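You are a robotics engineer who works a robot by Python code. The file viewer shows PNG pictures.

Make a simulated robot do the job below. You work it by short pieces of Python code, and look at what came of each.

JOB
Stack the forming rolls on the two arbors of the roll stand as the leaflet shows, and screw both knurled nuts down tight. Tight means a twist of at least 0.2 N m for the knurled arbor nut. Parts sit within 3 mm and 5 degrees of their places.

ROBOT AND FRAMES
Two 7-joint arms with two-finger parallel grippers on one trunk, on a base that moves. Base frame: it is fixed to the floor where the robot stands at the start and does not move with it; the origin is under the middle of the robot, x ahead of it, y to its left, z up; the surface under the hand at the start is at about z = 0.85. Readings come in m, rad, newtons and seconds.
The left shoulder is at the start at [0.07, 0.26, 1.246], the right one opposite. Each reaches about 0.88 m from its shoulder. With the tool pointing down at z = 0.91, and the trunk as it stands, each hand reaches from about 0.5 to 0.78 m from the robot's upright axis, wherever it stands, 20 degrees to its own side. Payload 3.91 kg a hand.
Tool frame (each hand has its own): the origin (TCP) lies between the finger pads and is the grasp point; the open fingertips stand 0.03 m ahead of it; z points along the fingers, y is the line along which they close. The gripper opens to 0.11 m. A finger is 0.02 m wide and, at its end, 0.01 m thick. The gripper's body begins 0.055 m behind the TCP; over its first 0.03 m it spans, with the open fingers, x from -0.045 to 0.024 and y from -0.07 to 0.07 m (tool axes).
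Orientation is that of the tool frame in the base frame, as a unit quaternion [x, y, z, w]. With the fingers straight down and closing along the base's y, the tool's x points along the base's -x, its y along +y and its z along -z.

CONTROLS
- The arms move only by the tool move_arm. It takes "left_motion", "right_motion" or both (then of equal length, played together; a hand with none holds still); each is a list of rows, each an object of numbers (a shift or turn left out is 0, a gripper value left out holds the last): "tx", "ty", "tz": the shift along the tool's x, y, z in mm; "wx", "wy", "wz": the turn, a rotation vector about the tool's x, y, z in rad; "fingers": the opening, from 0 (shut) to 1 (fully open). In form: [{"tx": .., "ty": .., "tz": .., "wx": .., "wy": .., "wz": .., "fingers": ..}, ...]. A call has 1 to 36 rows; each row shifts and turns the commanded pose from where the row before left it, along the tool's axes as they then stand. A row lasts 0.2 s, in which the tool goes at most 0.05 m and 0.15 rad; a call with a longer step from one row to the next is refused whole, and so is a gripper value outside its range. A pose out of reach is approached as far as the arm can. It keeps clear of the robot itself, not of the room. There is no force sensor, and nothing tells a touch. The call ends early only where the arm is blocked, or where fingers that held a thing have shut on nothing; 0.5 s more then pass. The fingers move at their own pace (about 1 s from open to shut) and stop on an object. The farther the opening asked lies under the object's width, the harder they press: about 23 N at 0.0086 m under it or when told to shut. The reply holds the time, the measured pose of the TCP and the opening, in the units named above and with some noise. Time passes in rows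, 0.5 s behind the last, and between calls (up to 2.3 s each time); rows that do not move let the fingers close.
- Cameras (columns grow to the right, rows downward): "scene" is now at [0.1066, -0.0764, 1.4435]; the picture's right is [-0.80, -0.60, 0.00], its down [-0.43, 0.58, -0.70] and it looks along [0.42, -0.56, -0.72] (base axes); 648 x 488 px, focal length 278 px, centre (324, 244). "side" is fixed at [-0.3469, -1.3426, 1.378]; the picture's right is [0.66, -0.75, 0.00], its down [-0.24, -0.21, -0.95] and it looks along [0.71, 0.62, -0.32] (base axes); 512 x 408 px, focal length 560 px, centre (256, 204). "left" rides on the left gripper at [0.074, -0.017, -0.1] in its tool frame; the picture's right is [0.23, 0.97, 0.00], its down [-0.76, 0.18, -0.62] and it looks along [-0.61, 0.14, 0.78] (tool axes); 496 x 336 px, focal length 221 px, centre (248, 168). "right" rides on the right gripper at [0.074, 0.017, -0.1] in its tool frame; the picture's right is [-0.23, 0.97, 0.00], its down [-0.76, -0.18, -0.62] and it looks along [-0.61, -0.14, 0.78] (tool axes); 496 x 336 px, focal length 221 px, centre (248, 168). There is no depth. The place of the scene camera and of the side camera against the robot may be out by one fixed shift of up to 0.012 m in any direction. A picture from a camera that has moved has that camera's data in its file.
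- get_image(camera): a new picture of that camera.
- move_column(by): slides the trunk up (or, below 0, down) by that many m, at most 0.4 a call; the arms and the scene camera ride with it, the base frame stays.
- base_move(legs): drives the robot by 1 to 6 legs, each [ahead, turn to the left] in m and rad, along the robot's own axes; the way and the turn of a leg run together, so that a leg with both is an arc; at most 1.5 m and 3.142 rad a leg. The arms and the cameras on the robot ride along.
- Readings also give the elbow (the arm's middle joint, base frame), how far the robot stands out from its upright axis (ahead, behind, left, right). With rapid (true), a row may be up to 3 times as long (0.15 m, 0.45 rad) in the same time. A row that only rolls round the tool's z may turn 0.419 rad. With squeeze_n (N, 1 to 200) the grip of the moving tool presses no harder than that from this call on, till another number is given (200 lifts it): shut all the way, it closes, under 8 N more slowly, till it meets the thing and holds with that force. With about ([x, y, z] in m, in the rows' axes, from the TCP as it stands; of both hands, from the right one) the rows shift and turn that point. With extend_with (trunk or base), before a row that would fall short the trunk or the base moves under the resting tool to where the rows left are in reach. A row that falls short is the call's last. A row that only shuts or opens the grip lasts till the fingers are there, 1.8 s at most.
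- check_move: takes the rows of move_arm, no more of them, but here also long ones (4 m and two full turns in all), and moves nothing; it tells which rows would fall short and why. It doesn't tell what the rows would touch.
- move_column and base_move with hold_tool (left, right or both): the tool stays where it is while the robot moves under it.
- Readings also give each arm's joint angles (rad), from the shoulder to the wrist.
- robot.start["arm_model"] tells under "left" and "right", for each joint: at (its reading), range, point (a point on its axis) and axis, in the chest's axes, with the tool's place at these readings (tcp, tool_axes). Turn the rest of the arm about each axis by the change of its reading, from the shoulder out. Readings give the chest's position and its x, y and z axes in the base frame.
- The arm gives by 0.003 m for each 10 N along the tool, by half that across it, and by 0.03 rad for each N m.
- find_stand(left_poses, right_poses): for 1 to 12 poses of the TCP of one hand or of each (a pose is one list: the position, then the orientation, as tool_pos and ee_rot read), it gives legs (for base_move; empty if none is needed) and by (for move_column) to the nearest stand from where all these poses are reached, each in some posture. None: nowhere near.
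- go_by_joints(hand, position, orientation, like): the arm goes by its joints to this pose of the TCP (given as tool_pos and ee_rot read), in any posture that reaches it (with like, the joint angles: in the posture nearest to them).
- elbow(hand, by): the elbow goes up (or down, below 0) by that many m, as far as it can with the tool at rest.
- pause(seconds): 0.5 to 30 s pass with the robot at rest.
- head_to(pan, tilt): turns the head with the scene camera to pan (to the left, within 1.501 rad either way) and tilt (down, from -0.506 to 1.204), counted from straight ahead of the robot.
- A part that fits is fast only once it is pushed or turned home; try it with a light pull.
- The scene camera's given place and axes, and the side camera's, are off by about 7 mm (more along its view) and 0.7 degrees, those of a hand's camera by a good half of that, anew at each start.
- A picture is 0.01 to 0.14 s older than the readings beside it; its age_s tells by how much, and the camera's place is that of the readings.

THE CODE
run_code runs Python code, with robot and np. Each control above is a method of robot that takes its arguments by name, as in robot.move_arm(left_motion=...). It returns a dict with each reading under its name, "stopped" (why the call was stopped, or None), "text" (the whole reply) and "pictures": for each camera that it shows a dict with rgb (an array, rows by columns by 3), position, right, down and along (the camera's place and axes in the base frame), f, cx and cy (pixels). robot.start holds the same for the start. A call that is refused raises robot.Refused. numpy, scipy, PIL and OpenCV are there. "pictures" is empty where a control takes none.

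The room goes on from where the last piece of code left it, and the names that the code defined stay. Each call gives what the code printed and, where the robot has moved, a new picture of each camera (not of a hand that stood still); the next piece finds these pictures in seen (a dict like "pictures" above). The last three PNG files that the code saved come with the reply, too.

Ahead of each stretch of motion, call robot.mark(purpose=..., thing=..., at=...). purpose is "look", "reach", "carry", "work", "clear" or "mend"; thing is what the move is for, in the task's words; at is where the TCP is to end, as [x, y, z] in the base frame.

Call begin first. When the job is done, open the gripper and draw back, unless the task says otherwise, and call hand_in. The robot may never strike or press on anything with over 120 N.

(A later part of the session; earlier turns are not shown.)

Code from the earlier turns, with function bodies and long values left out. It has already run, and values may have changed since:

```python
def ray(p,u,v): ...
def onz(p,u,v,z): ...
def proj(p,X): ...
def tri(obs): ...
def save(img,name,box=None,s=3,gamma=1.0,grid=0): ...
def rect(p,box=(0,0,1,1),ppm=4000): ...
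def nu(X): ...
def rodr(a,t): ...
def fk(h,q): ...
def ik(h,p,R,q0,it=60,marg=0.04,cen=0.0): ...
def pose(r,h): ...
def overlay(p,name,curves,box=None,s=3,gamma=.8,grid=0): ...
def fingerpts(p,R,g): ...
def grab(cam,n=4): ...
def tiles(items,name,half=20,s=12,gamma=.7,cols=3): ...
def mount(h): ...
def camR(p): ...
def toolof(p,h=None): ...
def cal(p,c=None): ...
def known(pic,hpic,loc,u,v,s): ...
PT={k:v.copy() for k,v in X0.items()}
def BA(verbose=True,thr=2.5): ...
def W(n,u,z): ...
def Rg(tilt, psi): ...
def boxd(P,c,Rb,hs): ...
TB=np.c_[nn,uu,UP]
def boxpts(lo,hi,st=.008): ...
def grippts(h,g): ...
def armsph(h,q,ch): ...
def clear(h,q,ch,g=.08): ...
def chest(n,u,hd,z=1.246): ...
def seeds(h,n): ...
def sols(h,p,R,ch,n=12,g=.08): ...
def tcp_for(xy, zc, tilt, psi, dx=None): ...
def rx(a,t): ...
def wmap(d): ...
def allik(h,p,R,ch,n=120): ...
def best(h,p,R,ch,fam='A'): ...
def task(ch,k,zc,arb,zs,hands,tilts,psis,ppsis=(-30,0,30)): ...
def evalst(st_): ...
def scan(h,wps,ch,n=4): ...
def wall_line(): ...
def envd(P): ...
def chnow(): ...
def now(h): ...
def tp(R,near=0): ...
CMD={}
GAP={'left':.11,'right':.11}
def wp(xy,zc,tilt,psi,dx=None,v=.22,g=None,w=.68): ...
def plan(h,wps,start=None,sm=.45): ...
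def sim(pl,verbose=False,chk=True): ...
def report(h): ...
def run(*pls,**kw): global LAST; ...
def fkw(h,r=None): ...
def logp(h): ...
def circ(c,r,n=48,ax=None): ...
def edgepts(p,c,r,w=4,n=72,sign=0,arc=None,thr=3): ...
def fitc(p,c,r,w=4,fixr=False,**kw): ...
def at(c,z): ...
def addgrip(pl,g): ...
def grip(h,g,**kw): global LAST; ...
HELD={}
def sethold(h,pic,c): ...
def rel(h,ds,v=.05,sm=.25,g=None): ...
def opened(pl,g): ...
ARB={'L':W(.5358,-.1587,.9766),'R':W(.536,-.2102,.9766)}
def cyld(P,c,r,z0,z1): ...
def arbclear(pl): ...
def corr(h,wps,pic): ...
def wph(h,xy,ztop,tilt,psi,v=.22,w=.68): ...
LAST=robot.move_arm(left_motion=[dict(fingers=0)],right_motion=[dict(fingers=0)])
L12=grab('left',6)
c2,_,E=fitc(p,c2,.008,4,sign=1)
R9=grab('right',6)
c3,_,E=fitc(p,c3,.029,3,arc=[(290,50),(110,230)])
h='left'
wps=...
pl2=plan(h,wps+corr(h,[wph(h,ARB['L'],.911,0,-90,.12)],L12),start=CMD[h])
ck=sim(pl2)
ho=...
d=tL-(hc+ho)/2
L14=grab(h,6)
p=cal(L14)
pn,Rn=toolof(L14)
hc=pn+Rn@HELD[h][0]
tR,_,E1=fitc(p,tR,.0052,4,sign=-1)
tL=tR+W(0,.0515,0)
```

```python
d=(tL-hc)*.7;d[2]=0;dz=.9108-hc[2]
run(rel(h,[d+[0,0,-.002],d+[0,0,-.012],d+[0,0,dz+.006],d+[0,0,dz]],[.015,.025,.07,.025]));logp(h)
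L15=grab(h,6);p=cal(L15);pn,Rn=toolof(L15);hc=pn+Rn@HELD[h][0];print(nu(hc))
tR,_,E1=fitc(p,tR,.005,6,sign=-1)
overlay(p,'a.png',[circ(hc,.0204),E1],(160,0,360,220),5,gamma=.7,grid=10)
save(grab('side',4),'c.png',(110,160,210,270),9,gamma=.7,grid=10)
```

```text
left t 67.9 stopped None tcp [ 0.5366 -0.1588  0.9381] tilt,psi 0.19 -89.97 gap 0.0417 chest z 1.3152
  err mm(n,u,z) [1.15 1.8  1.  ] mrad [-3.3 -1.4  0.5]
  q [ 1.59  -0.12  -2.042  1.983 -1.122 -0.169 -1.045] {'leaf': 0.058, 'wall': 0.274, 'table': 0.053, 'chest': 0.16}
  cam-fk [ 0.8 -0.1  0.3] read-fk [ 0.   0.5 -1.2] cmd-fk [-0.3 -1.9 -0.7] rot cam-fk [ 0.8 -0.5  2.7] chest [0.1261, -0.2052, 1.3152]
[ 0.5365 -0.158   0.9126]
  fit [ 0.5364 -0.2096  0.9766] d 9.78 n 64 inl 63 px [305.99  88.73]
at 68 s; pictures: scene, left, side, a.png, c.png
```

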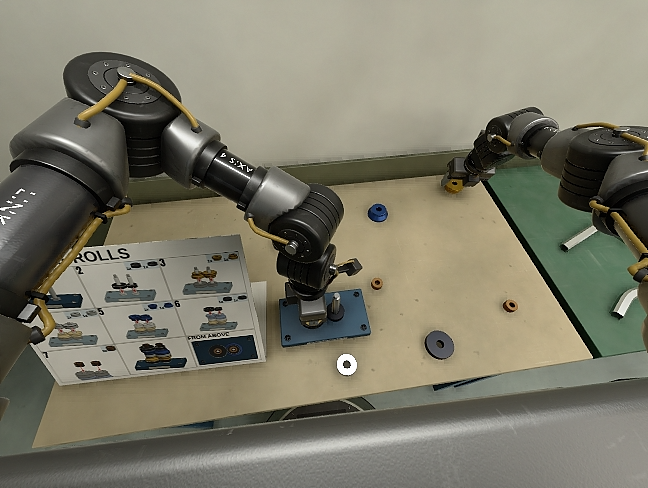

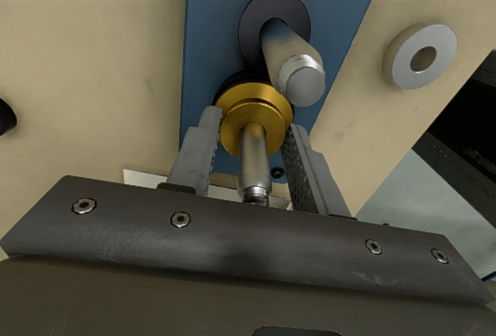

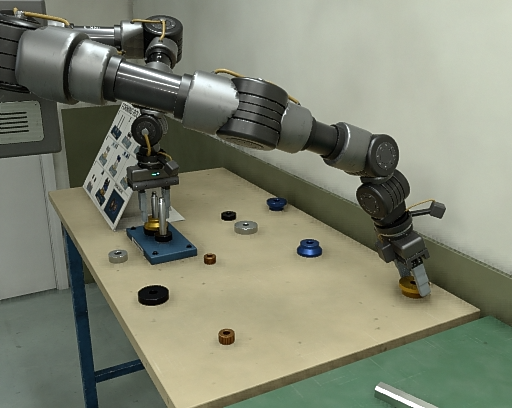

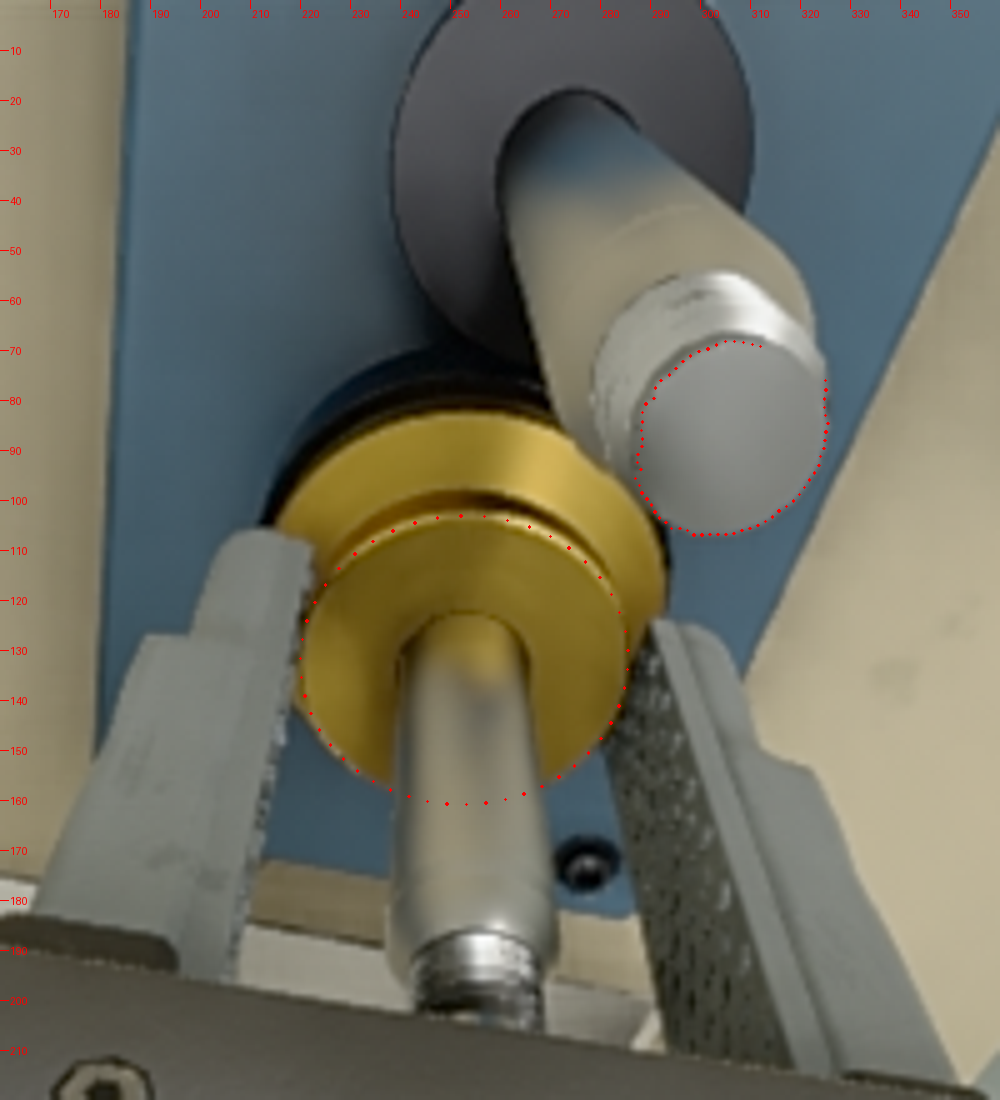

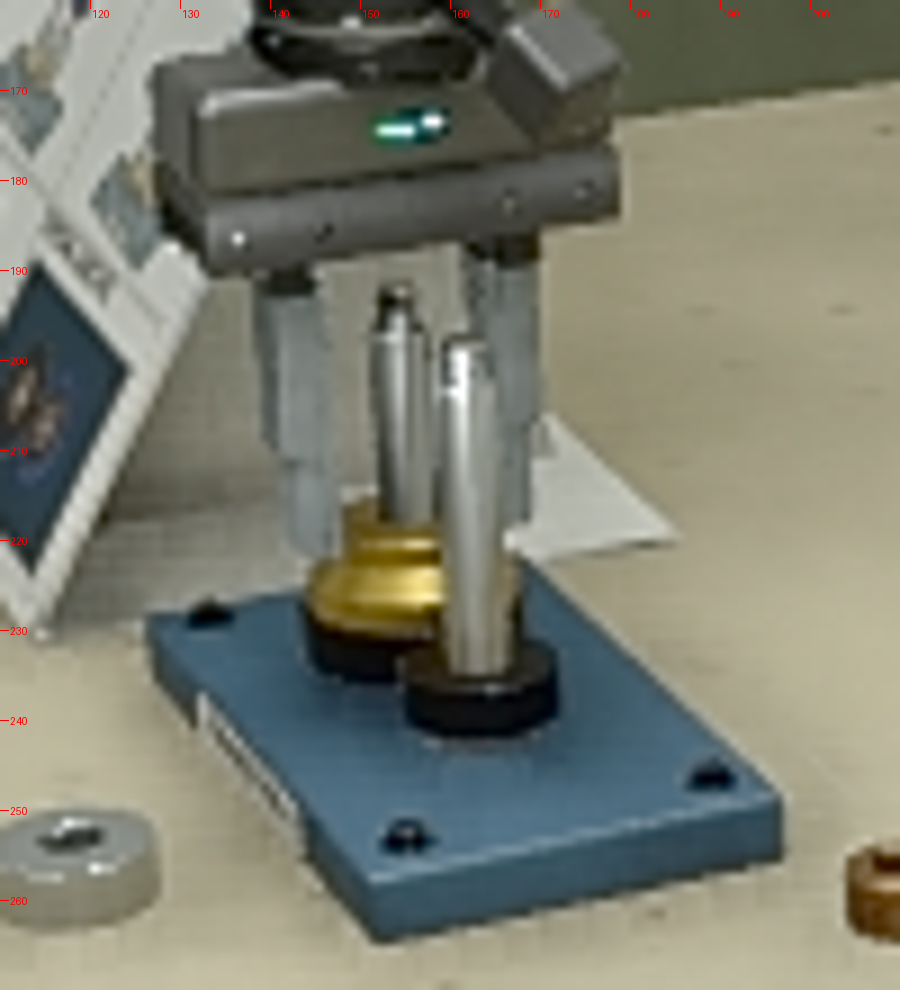

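```python
from scipy.spatial.distance import cdist
def body(h,q,g=.08):
    C,r,p,R=armsph(h,q,chnow());G=(p+grippts(h,g)@R.T)[::4]
    return np.r_[C,G],np.r_[r,np.zeros(len(G))]
def inter(pl):
    h=pl['h'];o='left' if h=='right' else 'right';B,rb=body(o,np.array(LAST[o+'_joint angles']));q=np.array(LAST[h+'_joint angles']);ch=chnow();m_=9
    for p,R,g in pl['poses']:
        q,e=ik(h,ch[1].T@(p-ch[0]),ch[1].T@R,q,marg=.02);A,ra=body(h,q);m_=min(m_,(cdist(A,B)-ra[:,None]-rb).min())
    print('other arm %.3f'%m_);return m_
def okplan(pl,a=.001):
    ck=sim(pl);return (arbclear(pl)>a)&(inter(pl)>.03)&('every row' in ck['text'])
h='left';GAP[h]=.056
pl=opened(rel(h,[[0,0,.085]],.18,.3),.056)
robot.mark(purpose='clear',thing='gold forming roll, wide side down',at=list(pl['poses'][-1][0]))
run(pl)
SL=PT['silL']+W(.001,-.001,0)
pl=plan(h,[wp(W(.58,-.17,0),1.0,0,-86),wp(W(.73,-.195,0),.96,0,-55,g=.08),wp(SL,.89,0,-40,v=.16)],start=CMD[h])
if okplan(pl,.008):
    robot.mark(purpose='reach',thing='large silver forming roll',at=list(tcp_for(SL,.853,0,-40)[0]))
    run(pl);logp(h)
h='right'
wps=corr(h,[wph(h,c3,.915,24,-12,.12),wph(h,W(.80,-.56,0),1.0,24,10),wph(h,W(.57,-.29,0),1.03,24,80),wph(h,ARB['R'],1.02,24,90,.15),wph(h,ARB['R'],1.009,24,90,.06)],R9)
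pl2=plan(h,wps+corr(h,[wph(h,ARB['R'],.911,24,90,.12)],R9),start=CMD[h]);pl2['gap']=.059
print(okplan(pl2))
```

```text
left t 69.8 stopped None tcp [ 0.5353 -0.1569  1.0225] tilt,psi -0.24 -90.15 gap 0.0565 chest z 1.3152
  err mm(n,u,z) [-0.1   3.7   0.33] mrad [ 4.1 -2.6 -2.6]
  q [ 1.763 -0.094 -1.892  2.103 -1.189 -0.002 -0.939] {'leaf': 0.058, 'wall': 0.278, 'table': 0.137, 'chest': 0.157}
sim 10 rows {'leaf': 0.061, 'wall': 0.105, 'table': 0.035, 'chest': 0.167, 'err': -0.0} [ 1.5  -0.25 -2.09  0.89 -1.13  0.25 -1.02]
every row is in reach
arbor clearance [ 18  17  37  68  96 121 128 135 141]
other arm 0.240
left t 72.2 stopped None tcp [ 0.7606 -0.1948  0.9183] tilt,psi 0.06 -40.02 gap 0.0795 chest z 1.3148
  err mm(n,u,z) [ 0.51  2.36 -1.72] mrad [ 1.1 -2.3 -0.3]
  q [ 1.499 -0.244 -2.094  0.897 -1.122  0.248 -1.012] {'leaf': 0.094, 'wall': 0.105, 'table': 0.033, 'chest': 0.189}
  cam-fk [ 0.5  1.  -0.3] read-fk [0.3 0.8 0.5] cmd-fk [-0.  -1.4  1.5] rot cam-fk [-0.2 -0.7 -1.9] chest [0.1255, -0.2055, 1.3148]
sim 25 rows {'leaf': 0.111, 'wall': 0.03, 'table': 0.003, 'chest': 0.164, 'err': -0.0} [ 1.31  0.43 -1.83  2.19 -0.95 -0.42 -1.61]
every row is in reach
arbor clearance [451 441 420 394 368 340 312 286 258 221 184 148 115  87  66  52  41  34  24  21  21  21  19  14]
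other arm 0.081
True
at 72 s; pictures: scene, left, side
```

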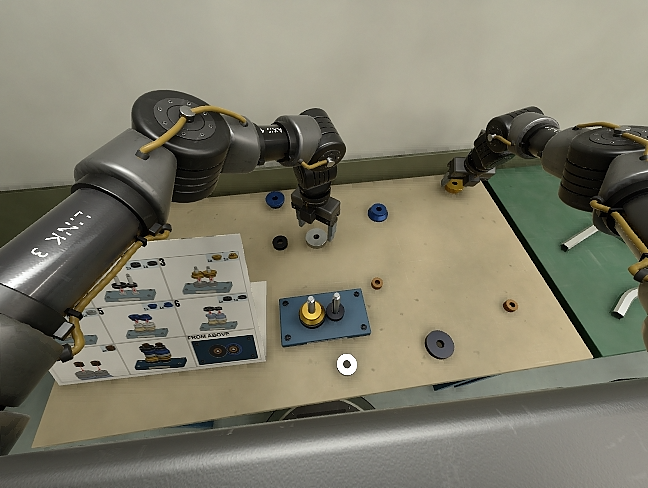

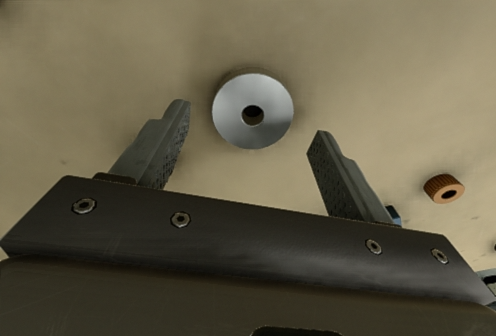

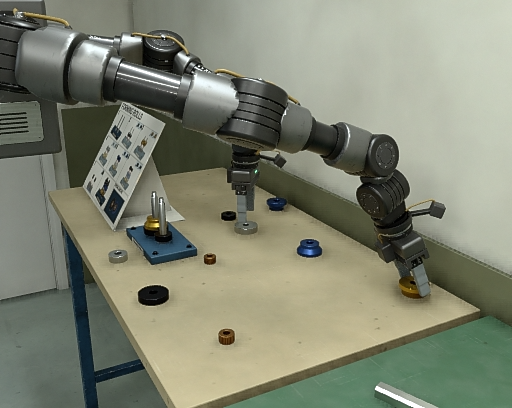

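```python
robot.mark(purpose='carry',thing='gold forming roll, wide side up',at=list(pl2['poses'][-1][0]))
run(plan(h,wps,start=CMD[h]));logp(h)
def look(h,n=6):
    global PIC,p,hc,pn,Rn
    PIC=grab(h,n);p=cal(PIC);pn,Rn=toolof(PIC);hc=pn+Rn@HELD[h][0] if h in HELD else None
look(h)
tL,_,E2=fitc(p,ARB['L'],.0052,4,sign=-1)
ho,ro,E4=fitc(p,hc,.029,2,arc=[(30,150),(210,330)])
tR=tL-W(0,.0515,0)
print('offset',np.round(TB.T@(tR-ho)*1000,2),np.round(TB.T@(tR-hc)*1000,2))
overlay(p,'a.png',[circ(tR,.0052,16),E2,E4],(160,30,330,200),6,gamma=.8,grid=10)
```

```text
right t 76.7 stopped None tcp [ 0.5358 -0.2195  1.03  ] tilt,psi 24.11 90.14 gap 0.059 chest z 1.3162
  err mm(n,u,z) [-0.56 -1.6   0.46] mrad [ 2.  -1.6  1.8]
  q [ 1.58   0.417 -1.777  2.36  -1.009 -0.258 -1.333] {'leaf': 0.128, 'wall': 0.311, 'table': 0.134, 'chest': 0.164}
  cam-fk [-1.3 -1.2  0.3] read-fk [-0.2 -0.2 -0.6] cmd-fk [-0.7  0.4 -0.2] rot cam-fk [ 0.3  1.3 -0.2] chest [0.1257, -0.2049, 1.3162]
  fit [ 0.5345 -0.1591  0.9766] d 10.72 n 72 inl 64 px [227.81  69.43]
  fit [ 0.5359 -0.2104  1.0097] d 57.65 n 50 inl 48 px [238.52 143.23]
offset [ -1.35  -0.21 -33.11] [ -1.34  -0.24 -33.11]
at 77 s; pictures: scene, right, side, a.png
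```

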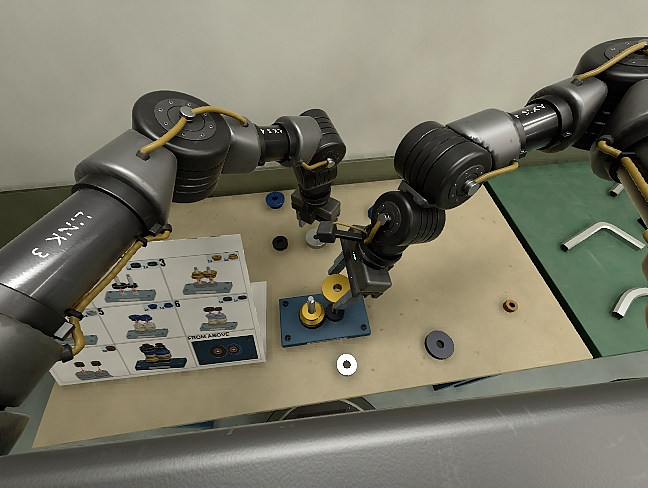

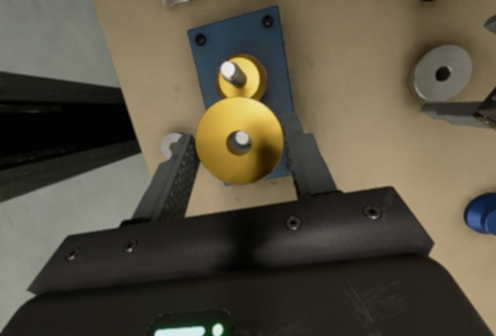

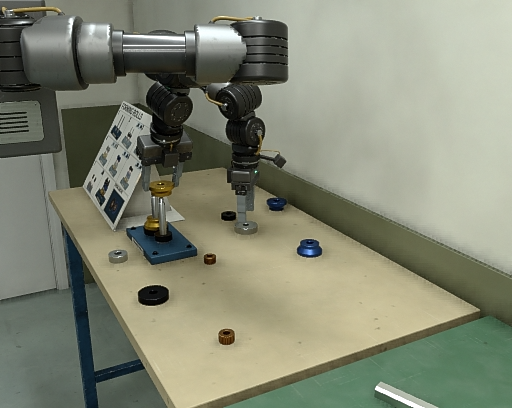

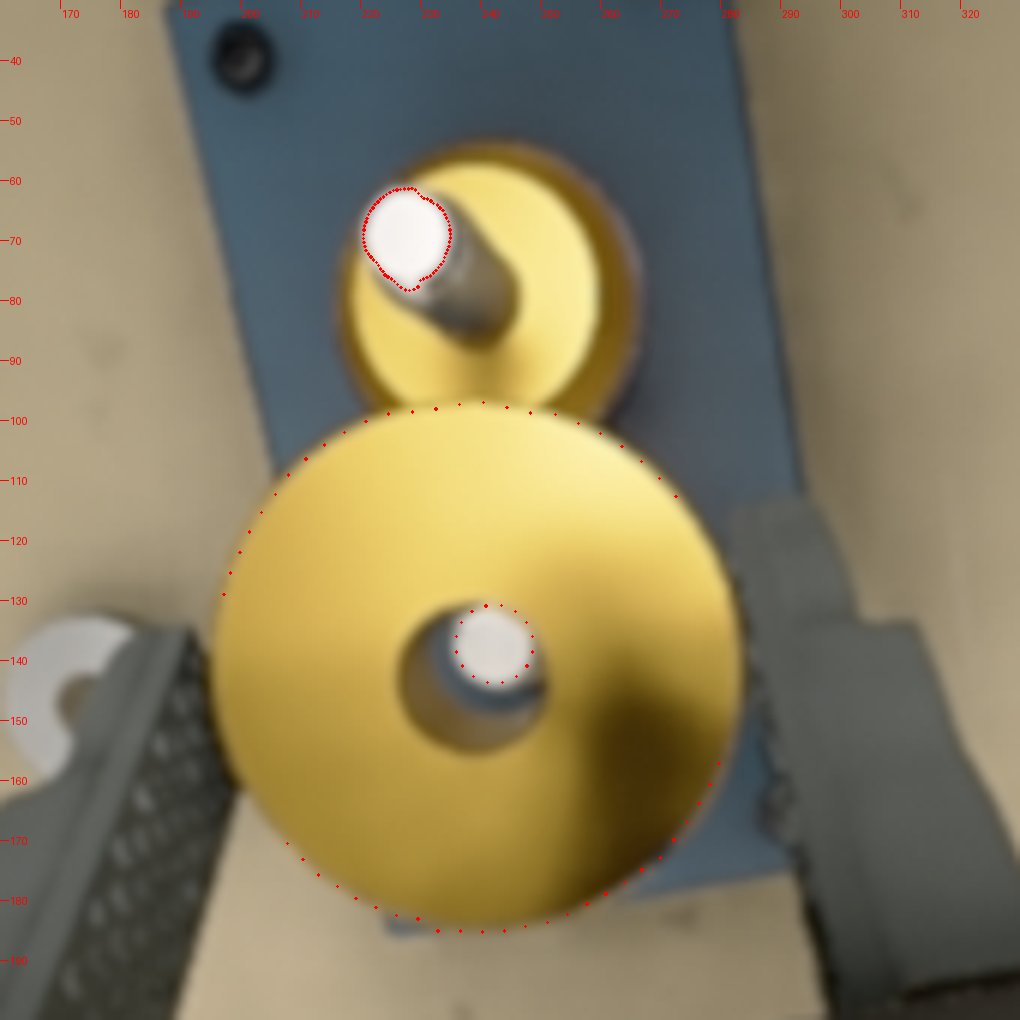

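```python
def insert(h,d,ztop_now,thick,zseat_top):
    d=np.array(d,float);d[2]=0;zb=ztop_now-thick;dz=zseat_top-ztop_now
    L=[(d+[0,0,-.004],.03),(d+[0,0,.968-zb],.045),(d+[0,0,.957-zb],.025),(d+[0,0,dz+.005],.07)]
    L=[L[0]]+[x for x in L[1:] if x[0][2]>=dz+.005-1e-9]+[(d+[0,0,dz],.025)]
    run(rel(h,[x[0] for x in L],[x[1] for x in L]));logp(h);look(h);print('top',nu(hc))
insert(h,W(-.0012,-.0004,0),hc[2],.023,.9113)
overlay(p,'a.png',[circ(hc,.029)],(130,0,330,200),5,gamma=.7,grid=10)
save(grab('side',4),'c.png',(110,160,210,270),9,gamma=.7,grid=10)
```

```text
right t 79.4 stopped None tcp [ 0.5345 -0.2204  0.9335] tilt,psi 24.36 90.14 gap 0.059 chest z 1.315
  err mm(n,u,z) [-0.72 -2.2   2.39] mrad [6.3 0.5 2.7]
  q [ 1.337  0.431 -1.866  2.192 -0.909 -0.421 -1.618] {'leaf': 0.111, 'wall': 0.326, 'table': 0.035, 'chest': 0.171}
  cam-fk [-1.5 -2.2  1.5] read-fk [-0.3  0.1  1.2] cmd-fk [-0.8  0.  -0.9] rot cam-fk [ 2.5  0.  -0.3] chest [0.125, -0.2035, 1.315]
top [ 0.5345 -0.2113  0.9133]
at 79 s; pictures: scene, right, side, a.png, c.png
```

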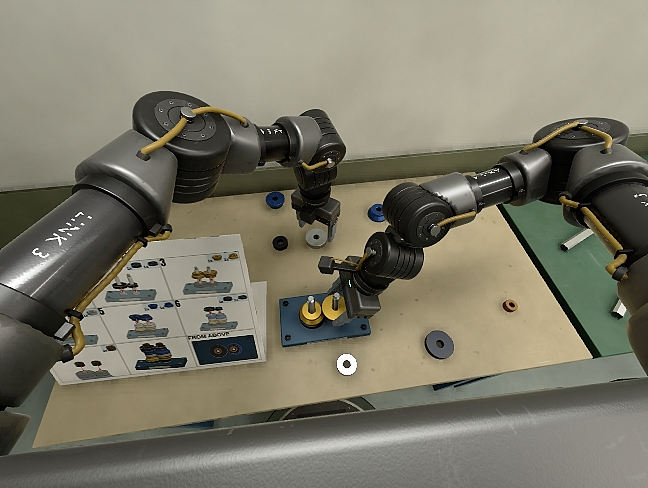

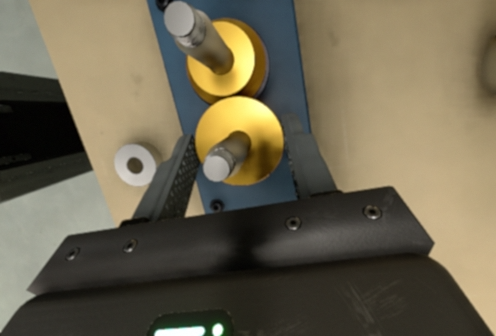

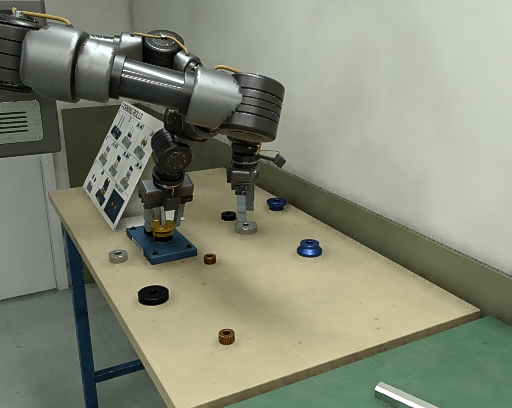

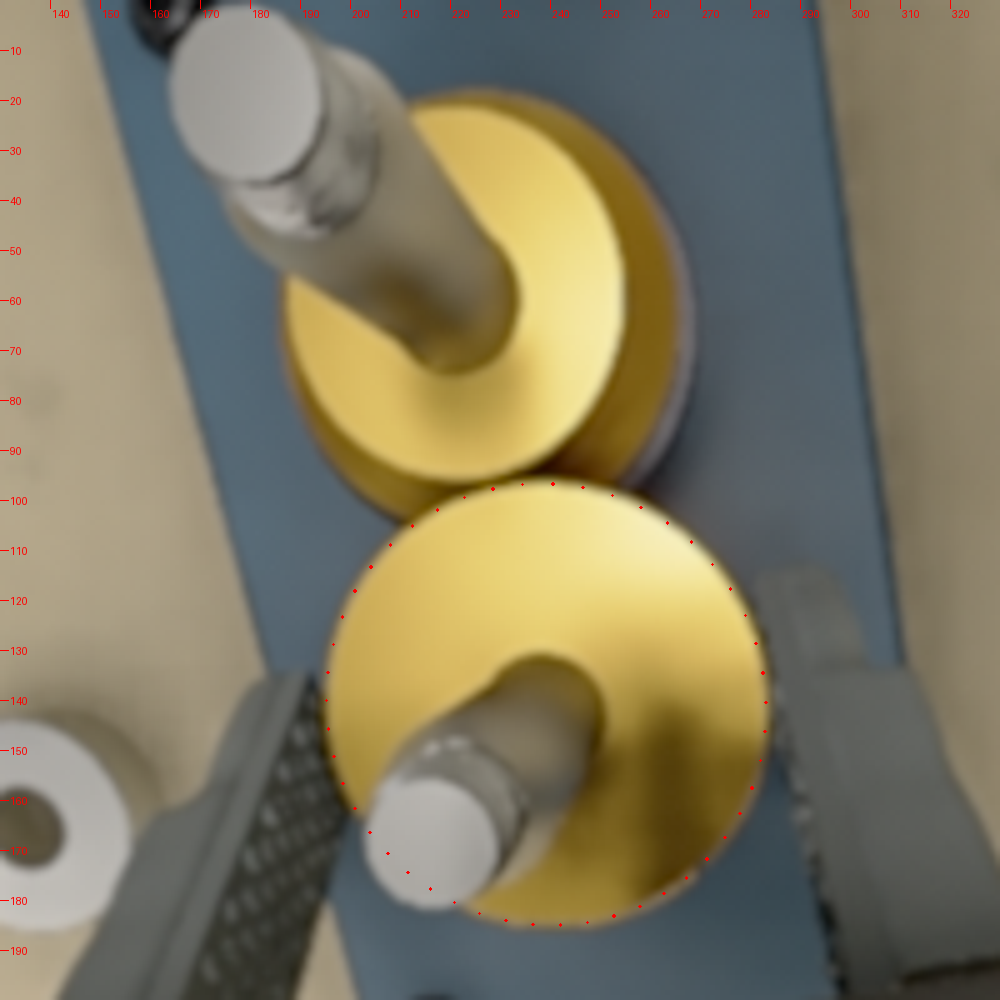

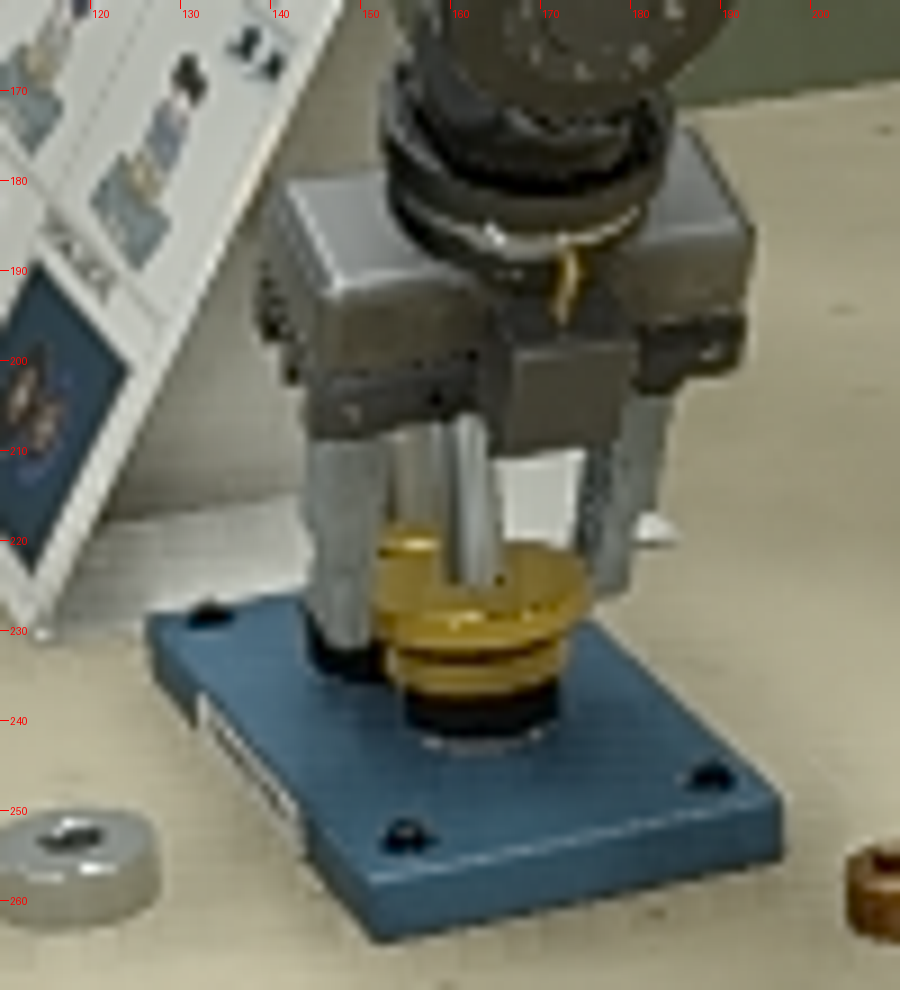

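```python
h='right';GAP[h]=.073
pl=opened(plan(h,[wp(W(.535,-.220,0),.92,24,90,.006,v=.1),wp(W(.53,-.265,0),.955,20,90,.006,v=.16)],start=CMD[h],sm=.3),.073)
if okplan(pl,.002):
    robot.mark(purpose='clear',thing='gold forming roll, wide side up',at=list(pl['poses'][-1][0]))
    run(pl)
    SS=PT['silS'].copy()
    pl=plan(h,[wp(W(.46,-.255,0),.945,8,90,v=.16),wp(W(.428,-.222,0),.915,0,90,v=.14,g=.062),wp(SS,.888,0,90,v=.1)],start=CMD[h])
    if okplan(pl,.008):
        robot.mark(purpose='reach',thing='small silver forming roll',at=list(tcp_for(SS,.853,0,90)[0]))
        run(pl);logp(h);look(h)
        c2,r2,E2=fitc(p,SS,.0083,5,sign=1)
        c3,r3,E3=fitc(p,c2,.0208,2.5)
        overlay(p,'a.png',[E2,E3],(150,40,350,190),5,gamma=.7,grid=10)
save(grab('side',4),'c.png',(90,180,210,270),9,gamma=.7,grid=10)
```

```text
sim 6 rows {'leaf': 0.112, 'wall': 0.327, 'table': 0.034, 'chest': 0.16, 'err': -0.0} [ 1.51  0.53 -1.86  2.37 -1.02 -0.32 -1.47]
every row is in reach
arbor clearance [15 24 27 32 41]
other arm 0.093
right t 81.3 stopped None tcp [ 0.5304 -0.2759  0.9866] tilt,psi 20.04 89.98 gap 0.0731 chest z 1.3164
  err mm(n,u,z) [ 0.36 -4.08  0.02] mrad [ 0.7 -3.6 -1.6]
  q [ 1.499  0.534 -1.85   2.37  -1.03  -0.326 -1.466] {'leaf': 0.162, 'wall': 0.332, 'table': 0.094, 'chest': 0.159}
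sim 8 rows {'leaf': 0.098, 'wall': 0.286, 'table': 0.033, 'chest': 0.06, 'err': -0.0} [ 1.43 -0.15 -2.1   2.35 -1.3  -0.45 -0.71]
every row is in reach
arbor clearance [30 26 28 37 41 41 42]
other arm 0.088
right t 83.4 stopped None tcp [ 0.4262 -0.2213  0.9187] tilt,psi -0.02 89.85 gap 0.0631 chest z 1.3161
  err mm(n,u,z) [ 0.23 -2.11  0.65] mrad [-0.3  1.9 -2.6]
  q [ 1.456 -0.164 -2.126  2.347 -1.251 -0.449 -0.709] {'leaf': 0.098, 'wall': 0.297, 'table': 0.033, 'chest': 0.064}
  cam-fk [-0.4 -0.6  1.2] read-fk [-0.8 -0.5  0.7] cmd-fk [-0.6  1.5  0.5] rot cam-fk [ 2.4 -0.4 -0.9] chest [0.1252, -0.2048, 1.3161]
  fit [ 0.4257 -0.2191  0.8652] d 15.99 n 72 inl 72 px [238.48 118.6 ]
  fit [ 0.4258 -0.2191  0.8652] d 41.62 n 72 inl 72 px [238.61 118.53]
at 83 s; pictures: scene, right, side, a.png, c.png
```

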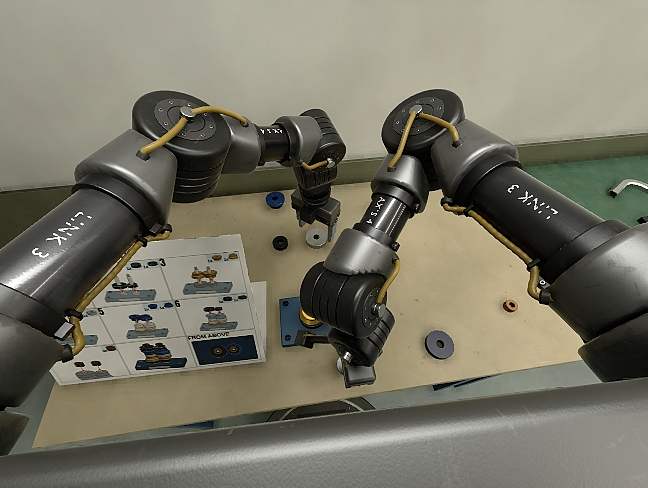

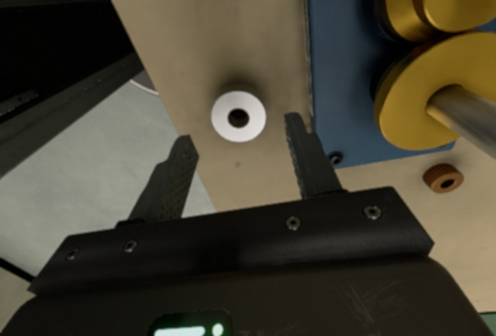

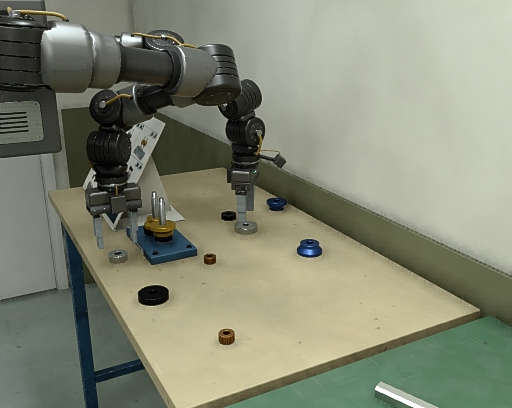

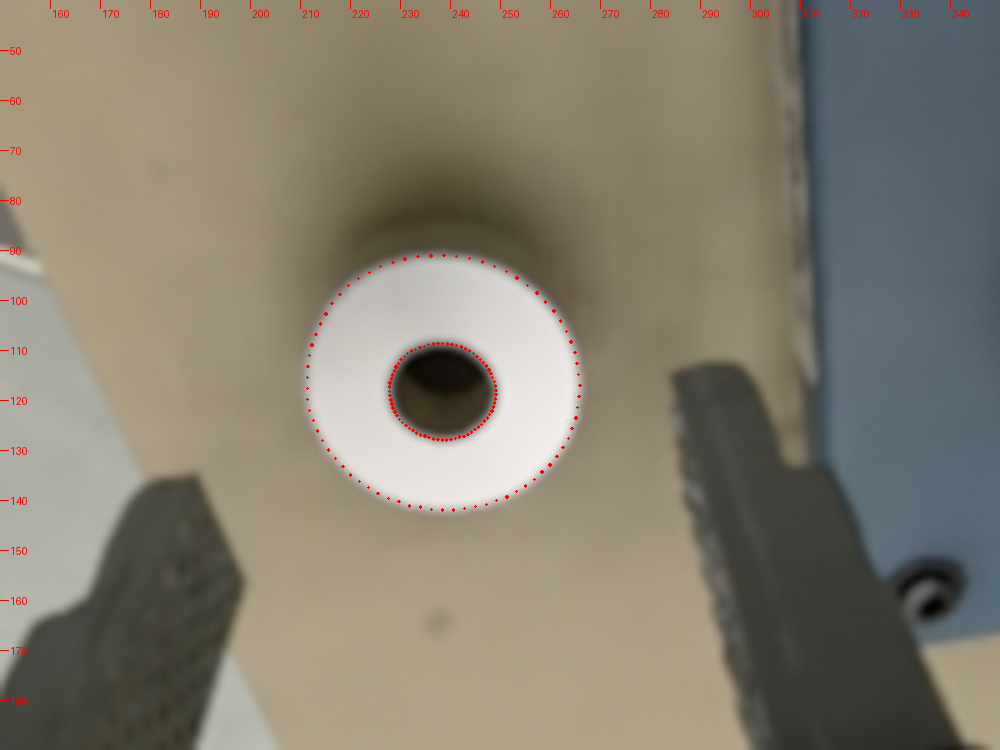

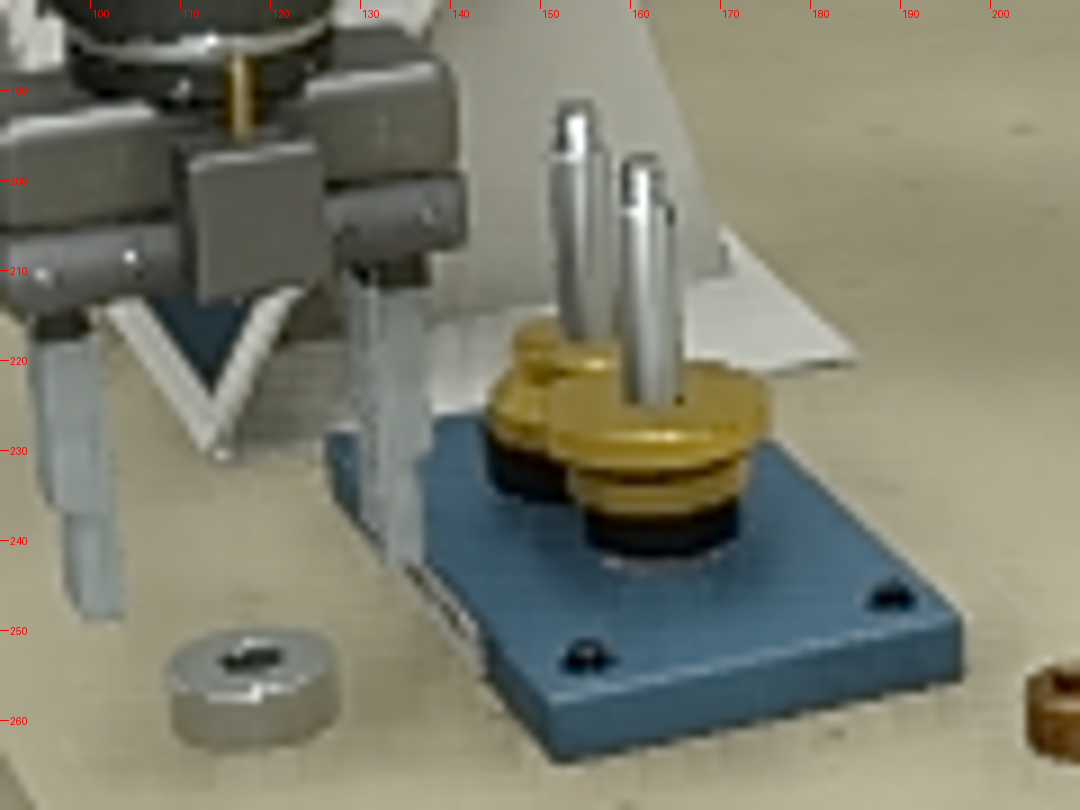

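```python
SS=c3.copy();RP=PIC
look('left');SL,_,E=fitc(p,SL,.0083,6,sign=1);SL2,r2,E2=fitc(p,SL,.0297,2.5);LP=PIC
overlay(p,'a.png',[E,E2],(150,40,350,190),5,gamma=.7,grid=10)
assert np.linalg.norm(SL-SL2)<.001
plL=plan('left',corr('left',[wp(SL,.872,0,-40,v=.08,g=.077),wp(SL,.854,0,-40,v=.06)],LP),start=CMD['left'],sm=.3)
plR=plan('right',corr('right',[wp(SS,.872,0,90,v=.08,g=.059),wp(SS,.854,0,90,v=.06)],RP),start=CMD['right'],sm=.3)
if okplan(plL)&okplan(plR):
    robot.mark(purpose='reach',thing='silver forming rolls',at=list(plR['poses'][-1][0]))
    run(plL,plR)
    look('left');SL,_,E=fitc(p,SL,.0083,4,sign=1);e1=tcp_for(SL,.854,0,-40)[0]-pn
    look('right');SS,_,E=fitc(p,SS,.0083,4,sign=1);e2=tcp_for(SS,.854,0,90)[0]-pn;print(e1,e2)
    if max(np.abs(e1).max(),np.abs(e2).max())<.003:
        LAST=robot.move_arm(left_motion=[dict(fingers=0)],right_motion=[dict(fingers=0)]);GAP['left']=GAP['right']=0
        report('left');report('right')
        look('left');LP=PIC;SL,_,E=fitc(p,SL,.0083,4,sign=1);SL2,r2,E2=fitc(p,SL,.0297,2.5,arc=[(260,20),(80,200)]);sethold('left',PIC,(SL+SL2)/2)
        overlay(p,'a.png',[E,E2],(150,60,350,200),5,gamma=.7,grid=10)
        look('right');RP=PIC;SS,_,E=fitc(p,SS,.0083,4,sign=1);SS2,r2,E2=fitc(p,SS,.0208,2.5,arc=[(30,150),(210,330)]);sethold('right',PIC,(SS+SS2)/2)
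        overlay(p,'b.png',[E,E2],(150,60,350,200),5,gamma=.7,grid=10)
```

```text
fit [ 0.76   -0.1954  0.8651] d 15.88 n 72 inl 72 px [252.3  114.82]
  fit [ 0.7597 -0.1953  0.8651] d 58.14 n 72 inl 68 px [252.29 115.2 ]
sim 4 rows {'leaf': 0.069, 'wall': 0.105, 'table': 0.001, 'chest': 0.181, 'err': -0.0} [ 1.43 -0.28 -2.15  0.79 -1.08  0.26 -1.05]
every row is in reach
arbor clearance [143 143 143]
other arm 0.089
sim 5 rows {'leaf': 0.084, 'wall': 0.298, 'table': -0.002, 'chest': 0.066, 'err': -0.0} [ 1.37 -0.15 -2.18  2.25 -1.23 -0.51 -0.81]
every row is in reach
arbor clearance [42 42 42 42]
other arm 0.085
left t 84.8 stopped None tcp [ 0.7597 -0.1964  0.8852] tilt,psi 0.09 -39.87 gap 0.0766 chest z 1.3161
  err mm(n,u,z) [-0.35  0.51 -0.95] mrad [ 1.3 -3.1  2.3]
  q [ 1.429 -0.274 -2.143  0.801 -1.08   0.255 -1.049] {'leaf': 0.069, 'wall': 0.105, 'table': 0.001, 'chest': 0.182}
right t 84.8 stopped None tcp [ 0.4271 -0.2193  0.8834] tilt,psi 0.03 89.85 gap 0.0598 chest z 1.3161
  err mm(n,u,z) [ 1.54 -2.34  0.07] mrad [ 0.5  2.6 -2.6]
  q [ 1.367 -0.145 -2.176  2.25  -1.232 -0.511 -0.81 ] {'leaf': 0.084, 'wall': 0.303, 'table': -0.001, 'chest': 0.083}
  fit [ 0.7592 -0.1972  0.8651] d 15.93 n 72 inl 72 px [254.78 138.19]
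  fit [ 0.4265 -0.2189  0.8652] d 15.90 n 72 inl 72 px [237.23 146.19]
[-0.00076056 -0.00055867 -0.00123661] [-0.00039847  0.0005994   0.00058872]
left t 86.0 stopped None tcp [ 0.7592 -0.1966  0.8851] tilt,psi 0.09 -39.86 gap 0.0588 chest z 1.3161
  err mm(n,u,z) [-0.85  0.29 -1.04] mrad [ 1.  -2.8  2.4]
  q [ 1.429 -0.274 -2.143  0.803 -1.08   0.253 -1.049] {'leaf': 0.069, 'wall': 0.106, 'table': 0.001, 'chest': 0.182}
right t 86.0 stopped None tcp [ 0.4273 -0.2193  0.8833] tilt,psi 0.04 89.85 gap 0.0415 chest z 1.3161
  err mm(n,u,z) [ 1.72 -2.38 -0.06] mrad [ 0.7  2.  -2.7]
  q [ 1.367 -0.143 -2.176  2.25  -1.232 -0.511 -0.812] {'leaf': 0.084, 'wall': 0.303, 'table': -0.001, 'chest': 0.084}
  fit [ 0.7592 -0.1966  0.8651] d 15.91 n 72 inl 71 px [253.23 138.15]
  fit [ 0.759  -0.1966  0.8651] d 58.29 n 50 inl 48 px [253.32 138.42]
held [-0.14  0.11 20.02] [ 0.002 -0.003 -1.   ]
  fit [ 0.4271 -0.2189  0.8652] d 15.91 n 72 inl 72 px [237.82 146.15]
  fit [ 0.4271 -0.2188  0.8652] d 41.51 n 50 inl 50 px [237.75 146.08]
held [ 0.46 -0.16 18.07] [ 0.001 -0.002 -1.   ]
at 86 s; pictures: scene, right, left, side, a.png, b.png
```

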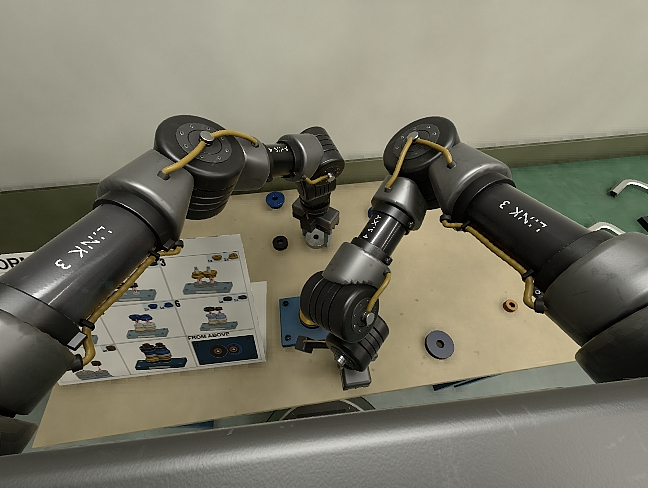

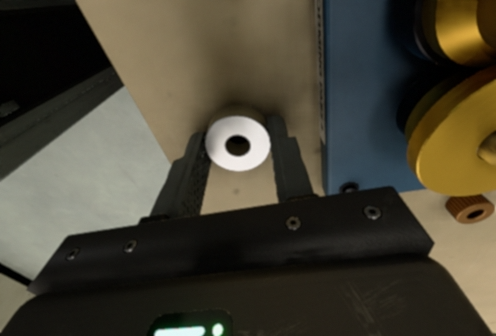

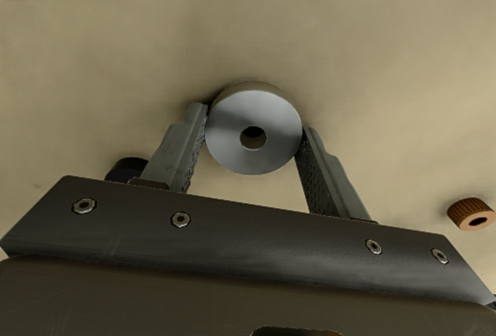

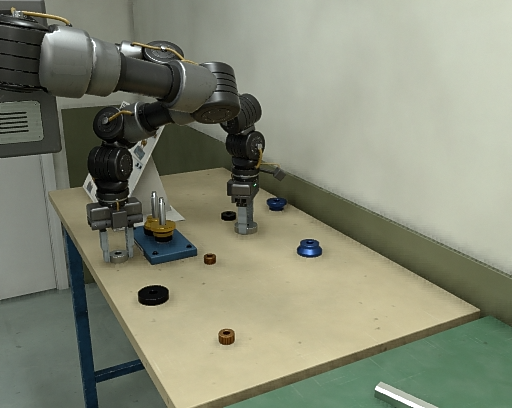

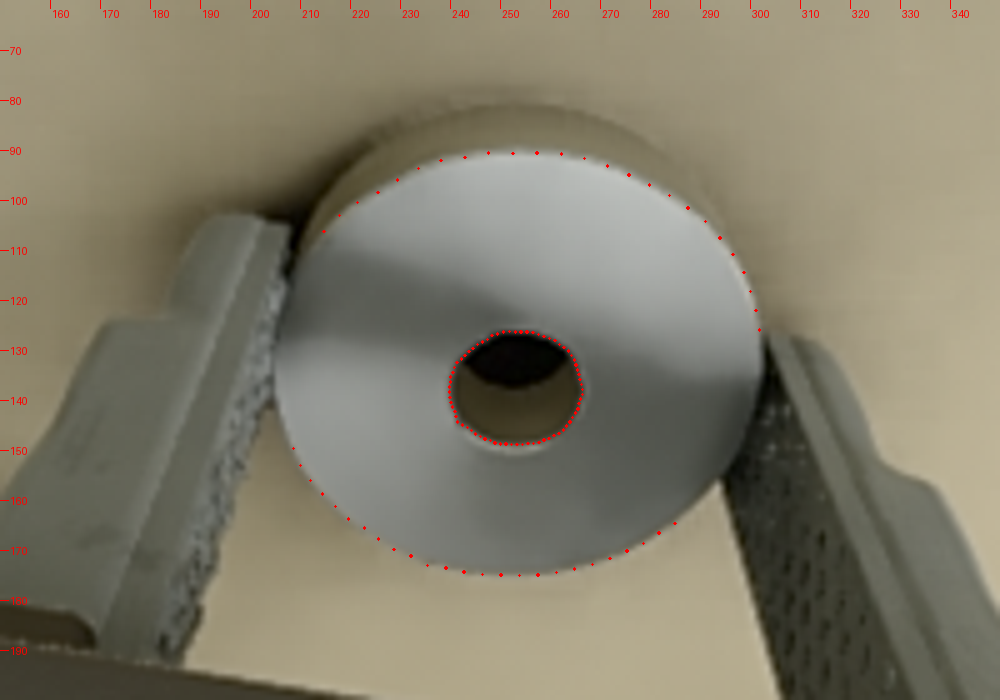

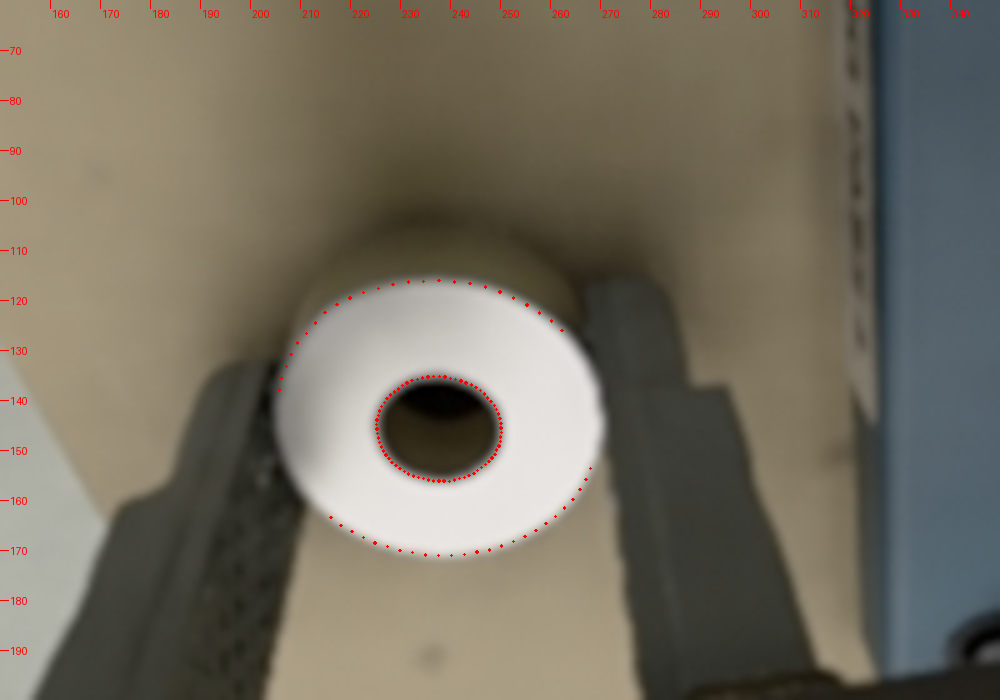

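```python
h='right';AR_={'L':W(.535,-.1597,.9766),'R':W(.535,-.2112,.9766)}
for ps in(90,110,125):
    wps=corr(h,[wph(h,SS,.92,0,92,.14),wph(h,W(.45,-.195,0),1.012,0,(ps+90)/2,.18),wph(h,AR_['L'],1.014,0,ps,.14),wph(h,AR_['L'],1.0,0,ps,.06)],RP)
    pl2=plan(h,wps+corr(h,[wph(h,AR_['L'],.927,0,ps,.12)],RP),start=CMD[h]);pl2['gap']=.042
    print(ps,okplan(pl2))
```

```text
sim 15 rows {'leaf': -0.002, 'wall': 0.289, 'table': 0.005, 'chest': 0.058, 'err': -0.0} [ 1.57 -0.11 -1.99  1.99 -1.18 -0.16 -1.11]
every row is in reach
arbor clearance [43 41 45 54 46 36 24 23 19 11 11 11 11 11]
other arm 0.034
90 True
sim 15 rows {'leaf': 0.019, 'wall': 0.289, 'table': 0.005, 'chest': 0.058, 'err': -0.0} [ 1.57 -0.11 -1.99  1.99 -1.18 -0.17 -1.46]
every row is in reach
arbor clearance [43 41 45 53 46 36 24 23 19 11 11 11 11 11]
other arm 0.034
110 True
sim 15 rows {'leaf': 0.036, 'wall': 0.289, 'table': 0.005, 'chest': 0.058, 'err': -0.0} [ 1.57 -0.11 -1.99  1.98 -1.19 -0.17 -1.73]
every row is in reach
arbor clearance [43 41 45 53 47 37 24 23 19 12 12 12 12 12]
other arm 0.034
125 True
at 86 s; pictures: scene, side
```

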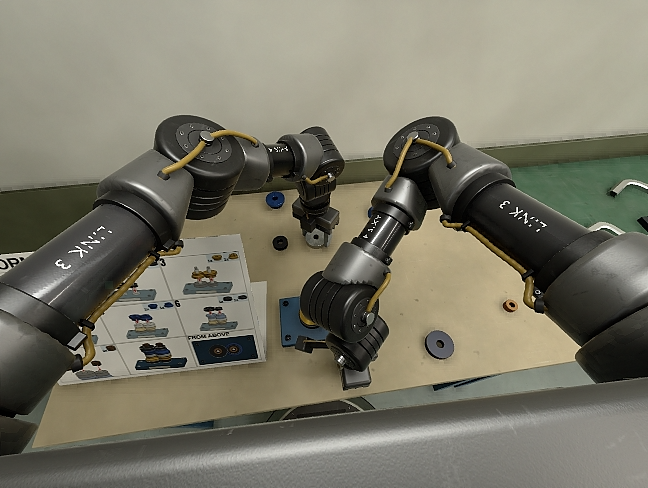

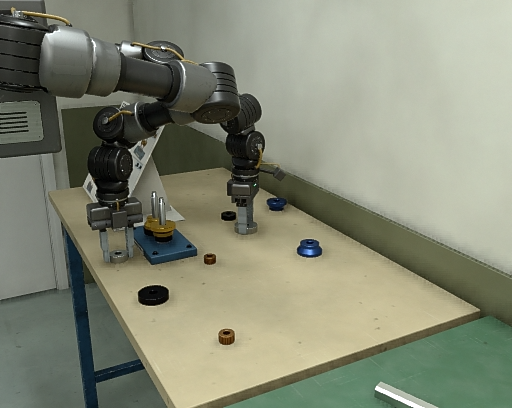

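```python
def inter(pl,verbose=False):
    h=pl['h'];o='left' if h=='right' else 'right';B,rb=body(o,np.array(LAST[o+'_joint angles']));q=np.array(LAST[h+'_joint angles']);ch=chnow();m_=9;lf_=9
    for p_,R,g in pl['poses']:
        q,e=ik(h,ch[1].T@(p_-ch[0]),ch[1].T@R,q,marg=.02);A,ra=body(h,q);D=cdist(A,B)-ra[:,None]-rb;m_=min(m_,D.min());c_=clear(h,q,ch);lf_=min(lf_,c_['leaf'],c_['wall'])
        if verbose: i,j=np.unravel_index(D.argmin(),D.shape);print(i,j,round(D.min(),3),nu(A[i]),nu(B[j]))
    print('other arm %.3f leaf/wall %.3f'%(m_,lf_));return m_ if lf_>.012 else -1
inter(pl2,True)
```

```text
8 15 0.096 [ 0.613  -0.3401  1.2288] [ 0.7404 -0.2019  1.1507]
8 15 0.098 [ 0.6156 -0.3355  1.2448] [ 0.7404 -0.2019  1.1507]
8 14 0.106 [ 0.6187 -0.3298  1.2721] [ 0.7197 -0.1731  1.1671]
15 6 0.108 [ 0.447  -0.1902  1.2279] [0.5294 0.0057 1.2658]
15 6 0.102 [ 0.4501 -0.1882  1.2621] [0.5294 0.0057 1.2658]
15 6 0.096 [ 0.4593 -0.185   1.2866] [0.5294 0.0057 1.2658]
15 6 0.087 [ 0.4765 -0.1792  1.2976] [0.5294 0.0057 1.2658]
16 7 0.069 [ 0.4975 -0.1727  1.2212] [ 0.5727 -0.0119  1.2574]
16 7 0.053 [ 0.5192 -0.1637  1.2203] [ 0.5727 -0.0119  1.2574]
16 11 0.045 [ 0.5312 -0.1587  1.2138] [ 0.6575 -0.087   1.2163]
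15 7 0.042 [ 0.5363 -0.1561  1.276 ] [ 0.5727 -0.0119  1.2574]
15 7 0.038 [ 0.5394 -0.1545  1.2547] [ 0.5727 -0.0119  1.2574]
15 8 0.037 [ 0.5425 -0.1531  1.232 ] [ 0.616  -0.0296  1.249 ]
15 11 0.035 [ 0.5444 -0.1523  1.2171] [ 0.6575 -0.087   1.2163]
15 11 0.034 [ 0.5451 -0.1521  1.2116] [ 0.6575 -0.087   1.2163]
other arm 0.034 leaf/wall 0.036
at 86 s; pictures: none, as the robot has not moved
```

```python
robot.mark(purpose='carry',thing='small silver forming roll',at=list(pl2['poses'][-1][0]))
run(plan(h,wps,start=CMD[h]));logp(h);look(h)
ho,_,E4=fitc(p,hc,.0208,2,arc=[(65,185),(245,5)])
g1,_,E2=fitc(p,at(AR_['L'],.9115),.0205,3,sign=-1,arc=[(50,210)])
overlay(p,'a.png',[E2,E4,circ(AR_['L'],.005,12),circ(AR_['R'],.005,12),np.array([PT[k] for k in ['scr1','scr2','scr3','scr4']])],(150,10,340,200),6,gamma=.8,grid=10)
sdn=grab('side',6);tiles([(sdn,154,188)],'c.png',half=24,s=14,cols=1)
```

```text
right t 88.7 stopped None tcp [ 0.5337 -0.1587  1.0186] tilt,psi 0.04 125.09 gap 0.0415 chest z 1.3164
  err mm(n,u,z) [ 0.03 -1.07  0.44] mrad [ 3.2 -3.3  1.6]
  q [ 1.766 -0.106 -1.915  2.101 -1.159 -0.014 -1.621] {'leaf': 0.05, 'wall': 0.294, 'table': 0.133, 'chest': 0.155}
  cam-fk [ 0.7 -0.6  2.1] read-fk [0.6 0.8 1.4] cmd-fk [0.7 0.5 1.7] rot cam-fk [ 1.2 -1.4  0.7] chest [0.1262, -0.2045, 1.3164]
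  fit [ 0.533  -0.1584  1.0005] d 41.26 n 50 inl 46 px [237.17 146.01]
  fit [ 0.5366 -0.1588  0.9115] d 41.48 n 33 inl 33 px [243.69  96.57]
at 89 s; pictures: scene, right, side, a.png, c.png
```

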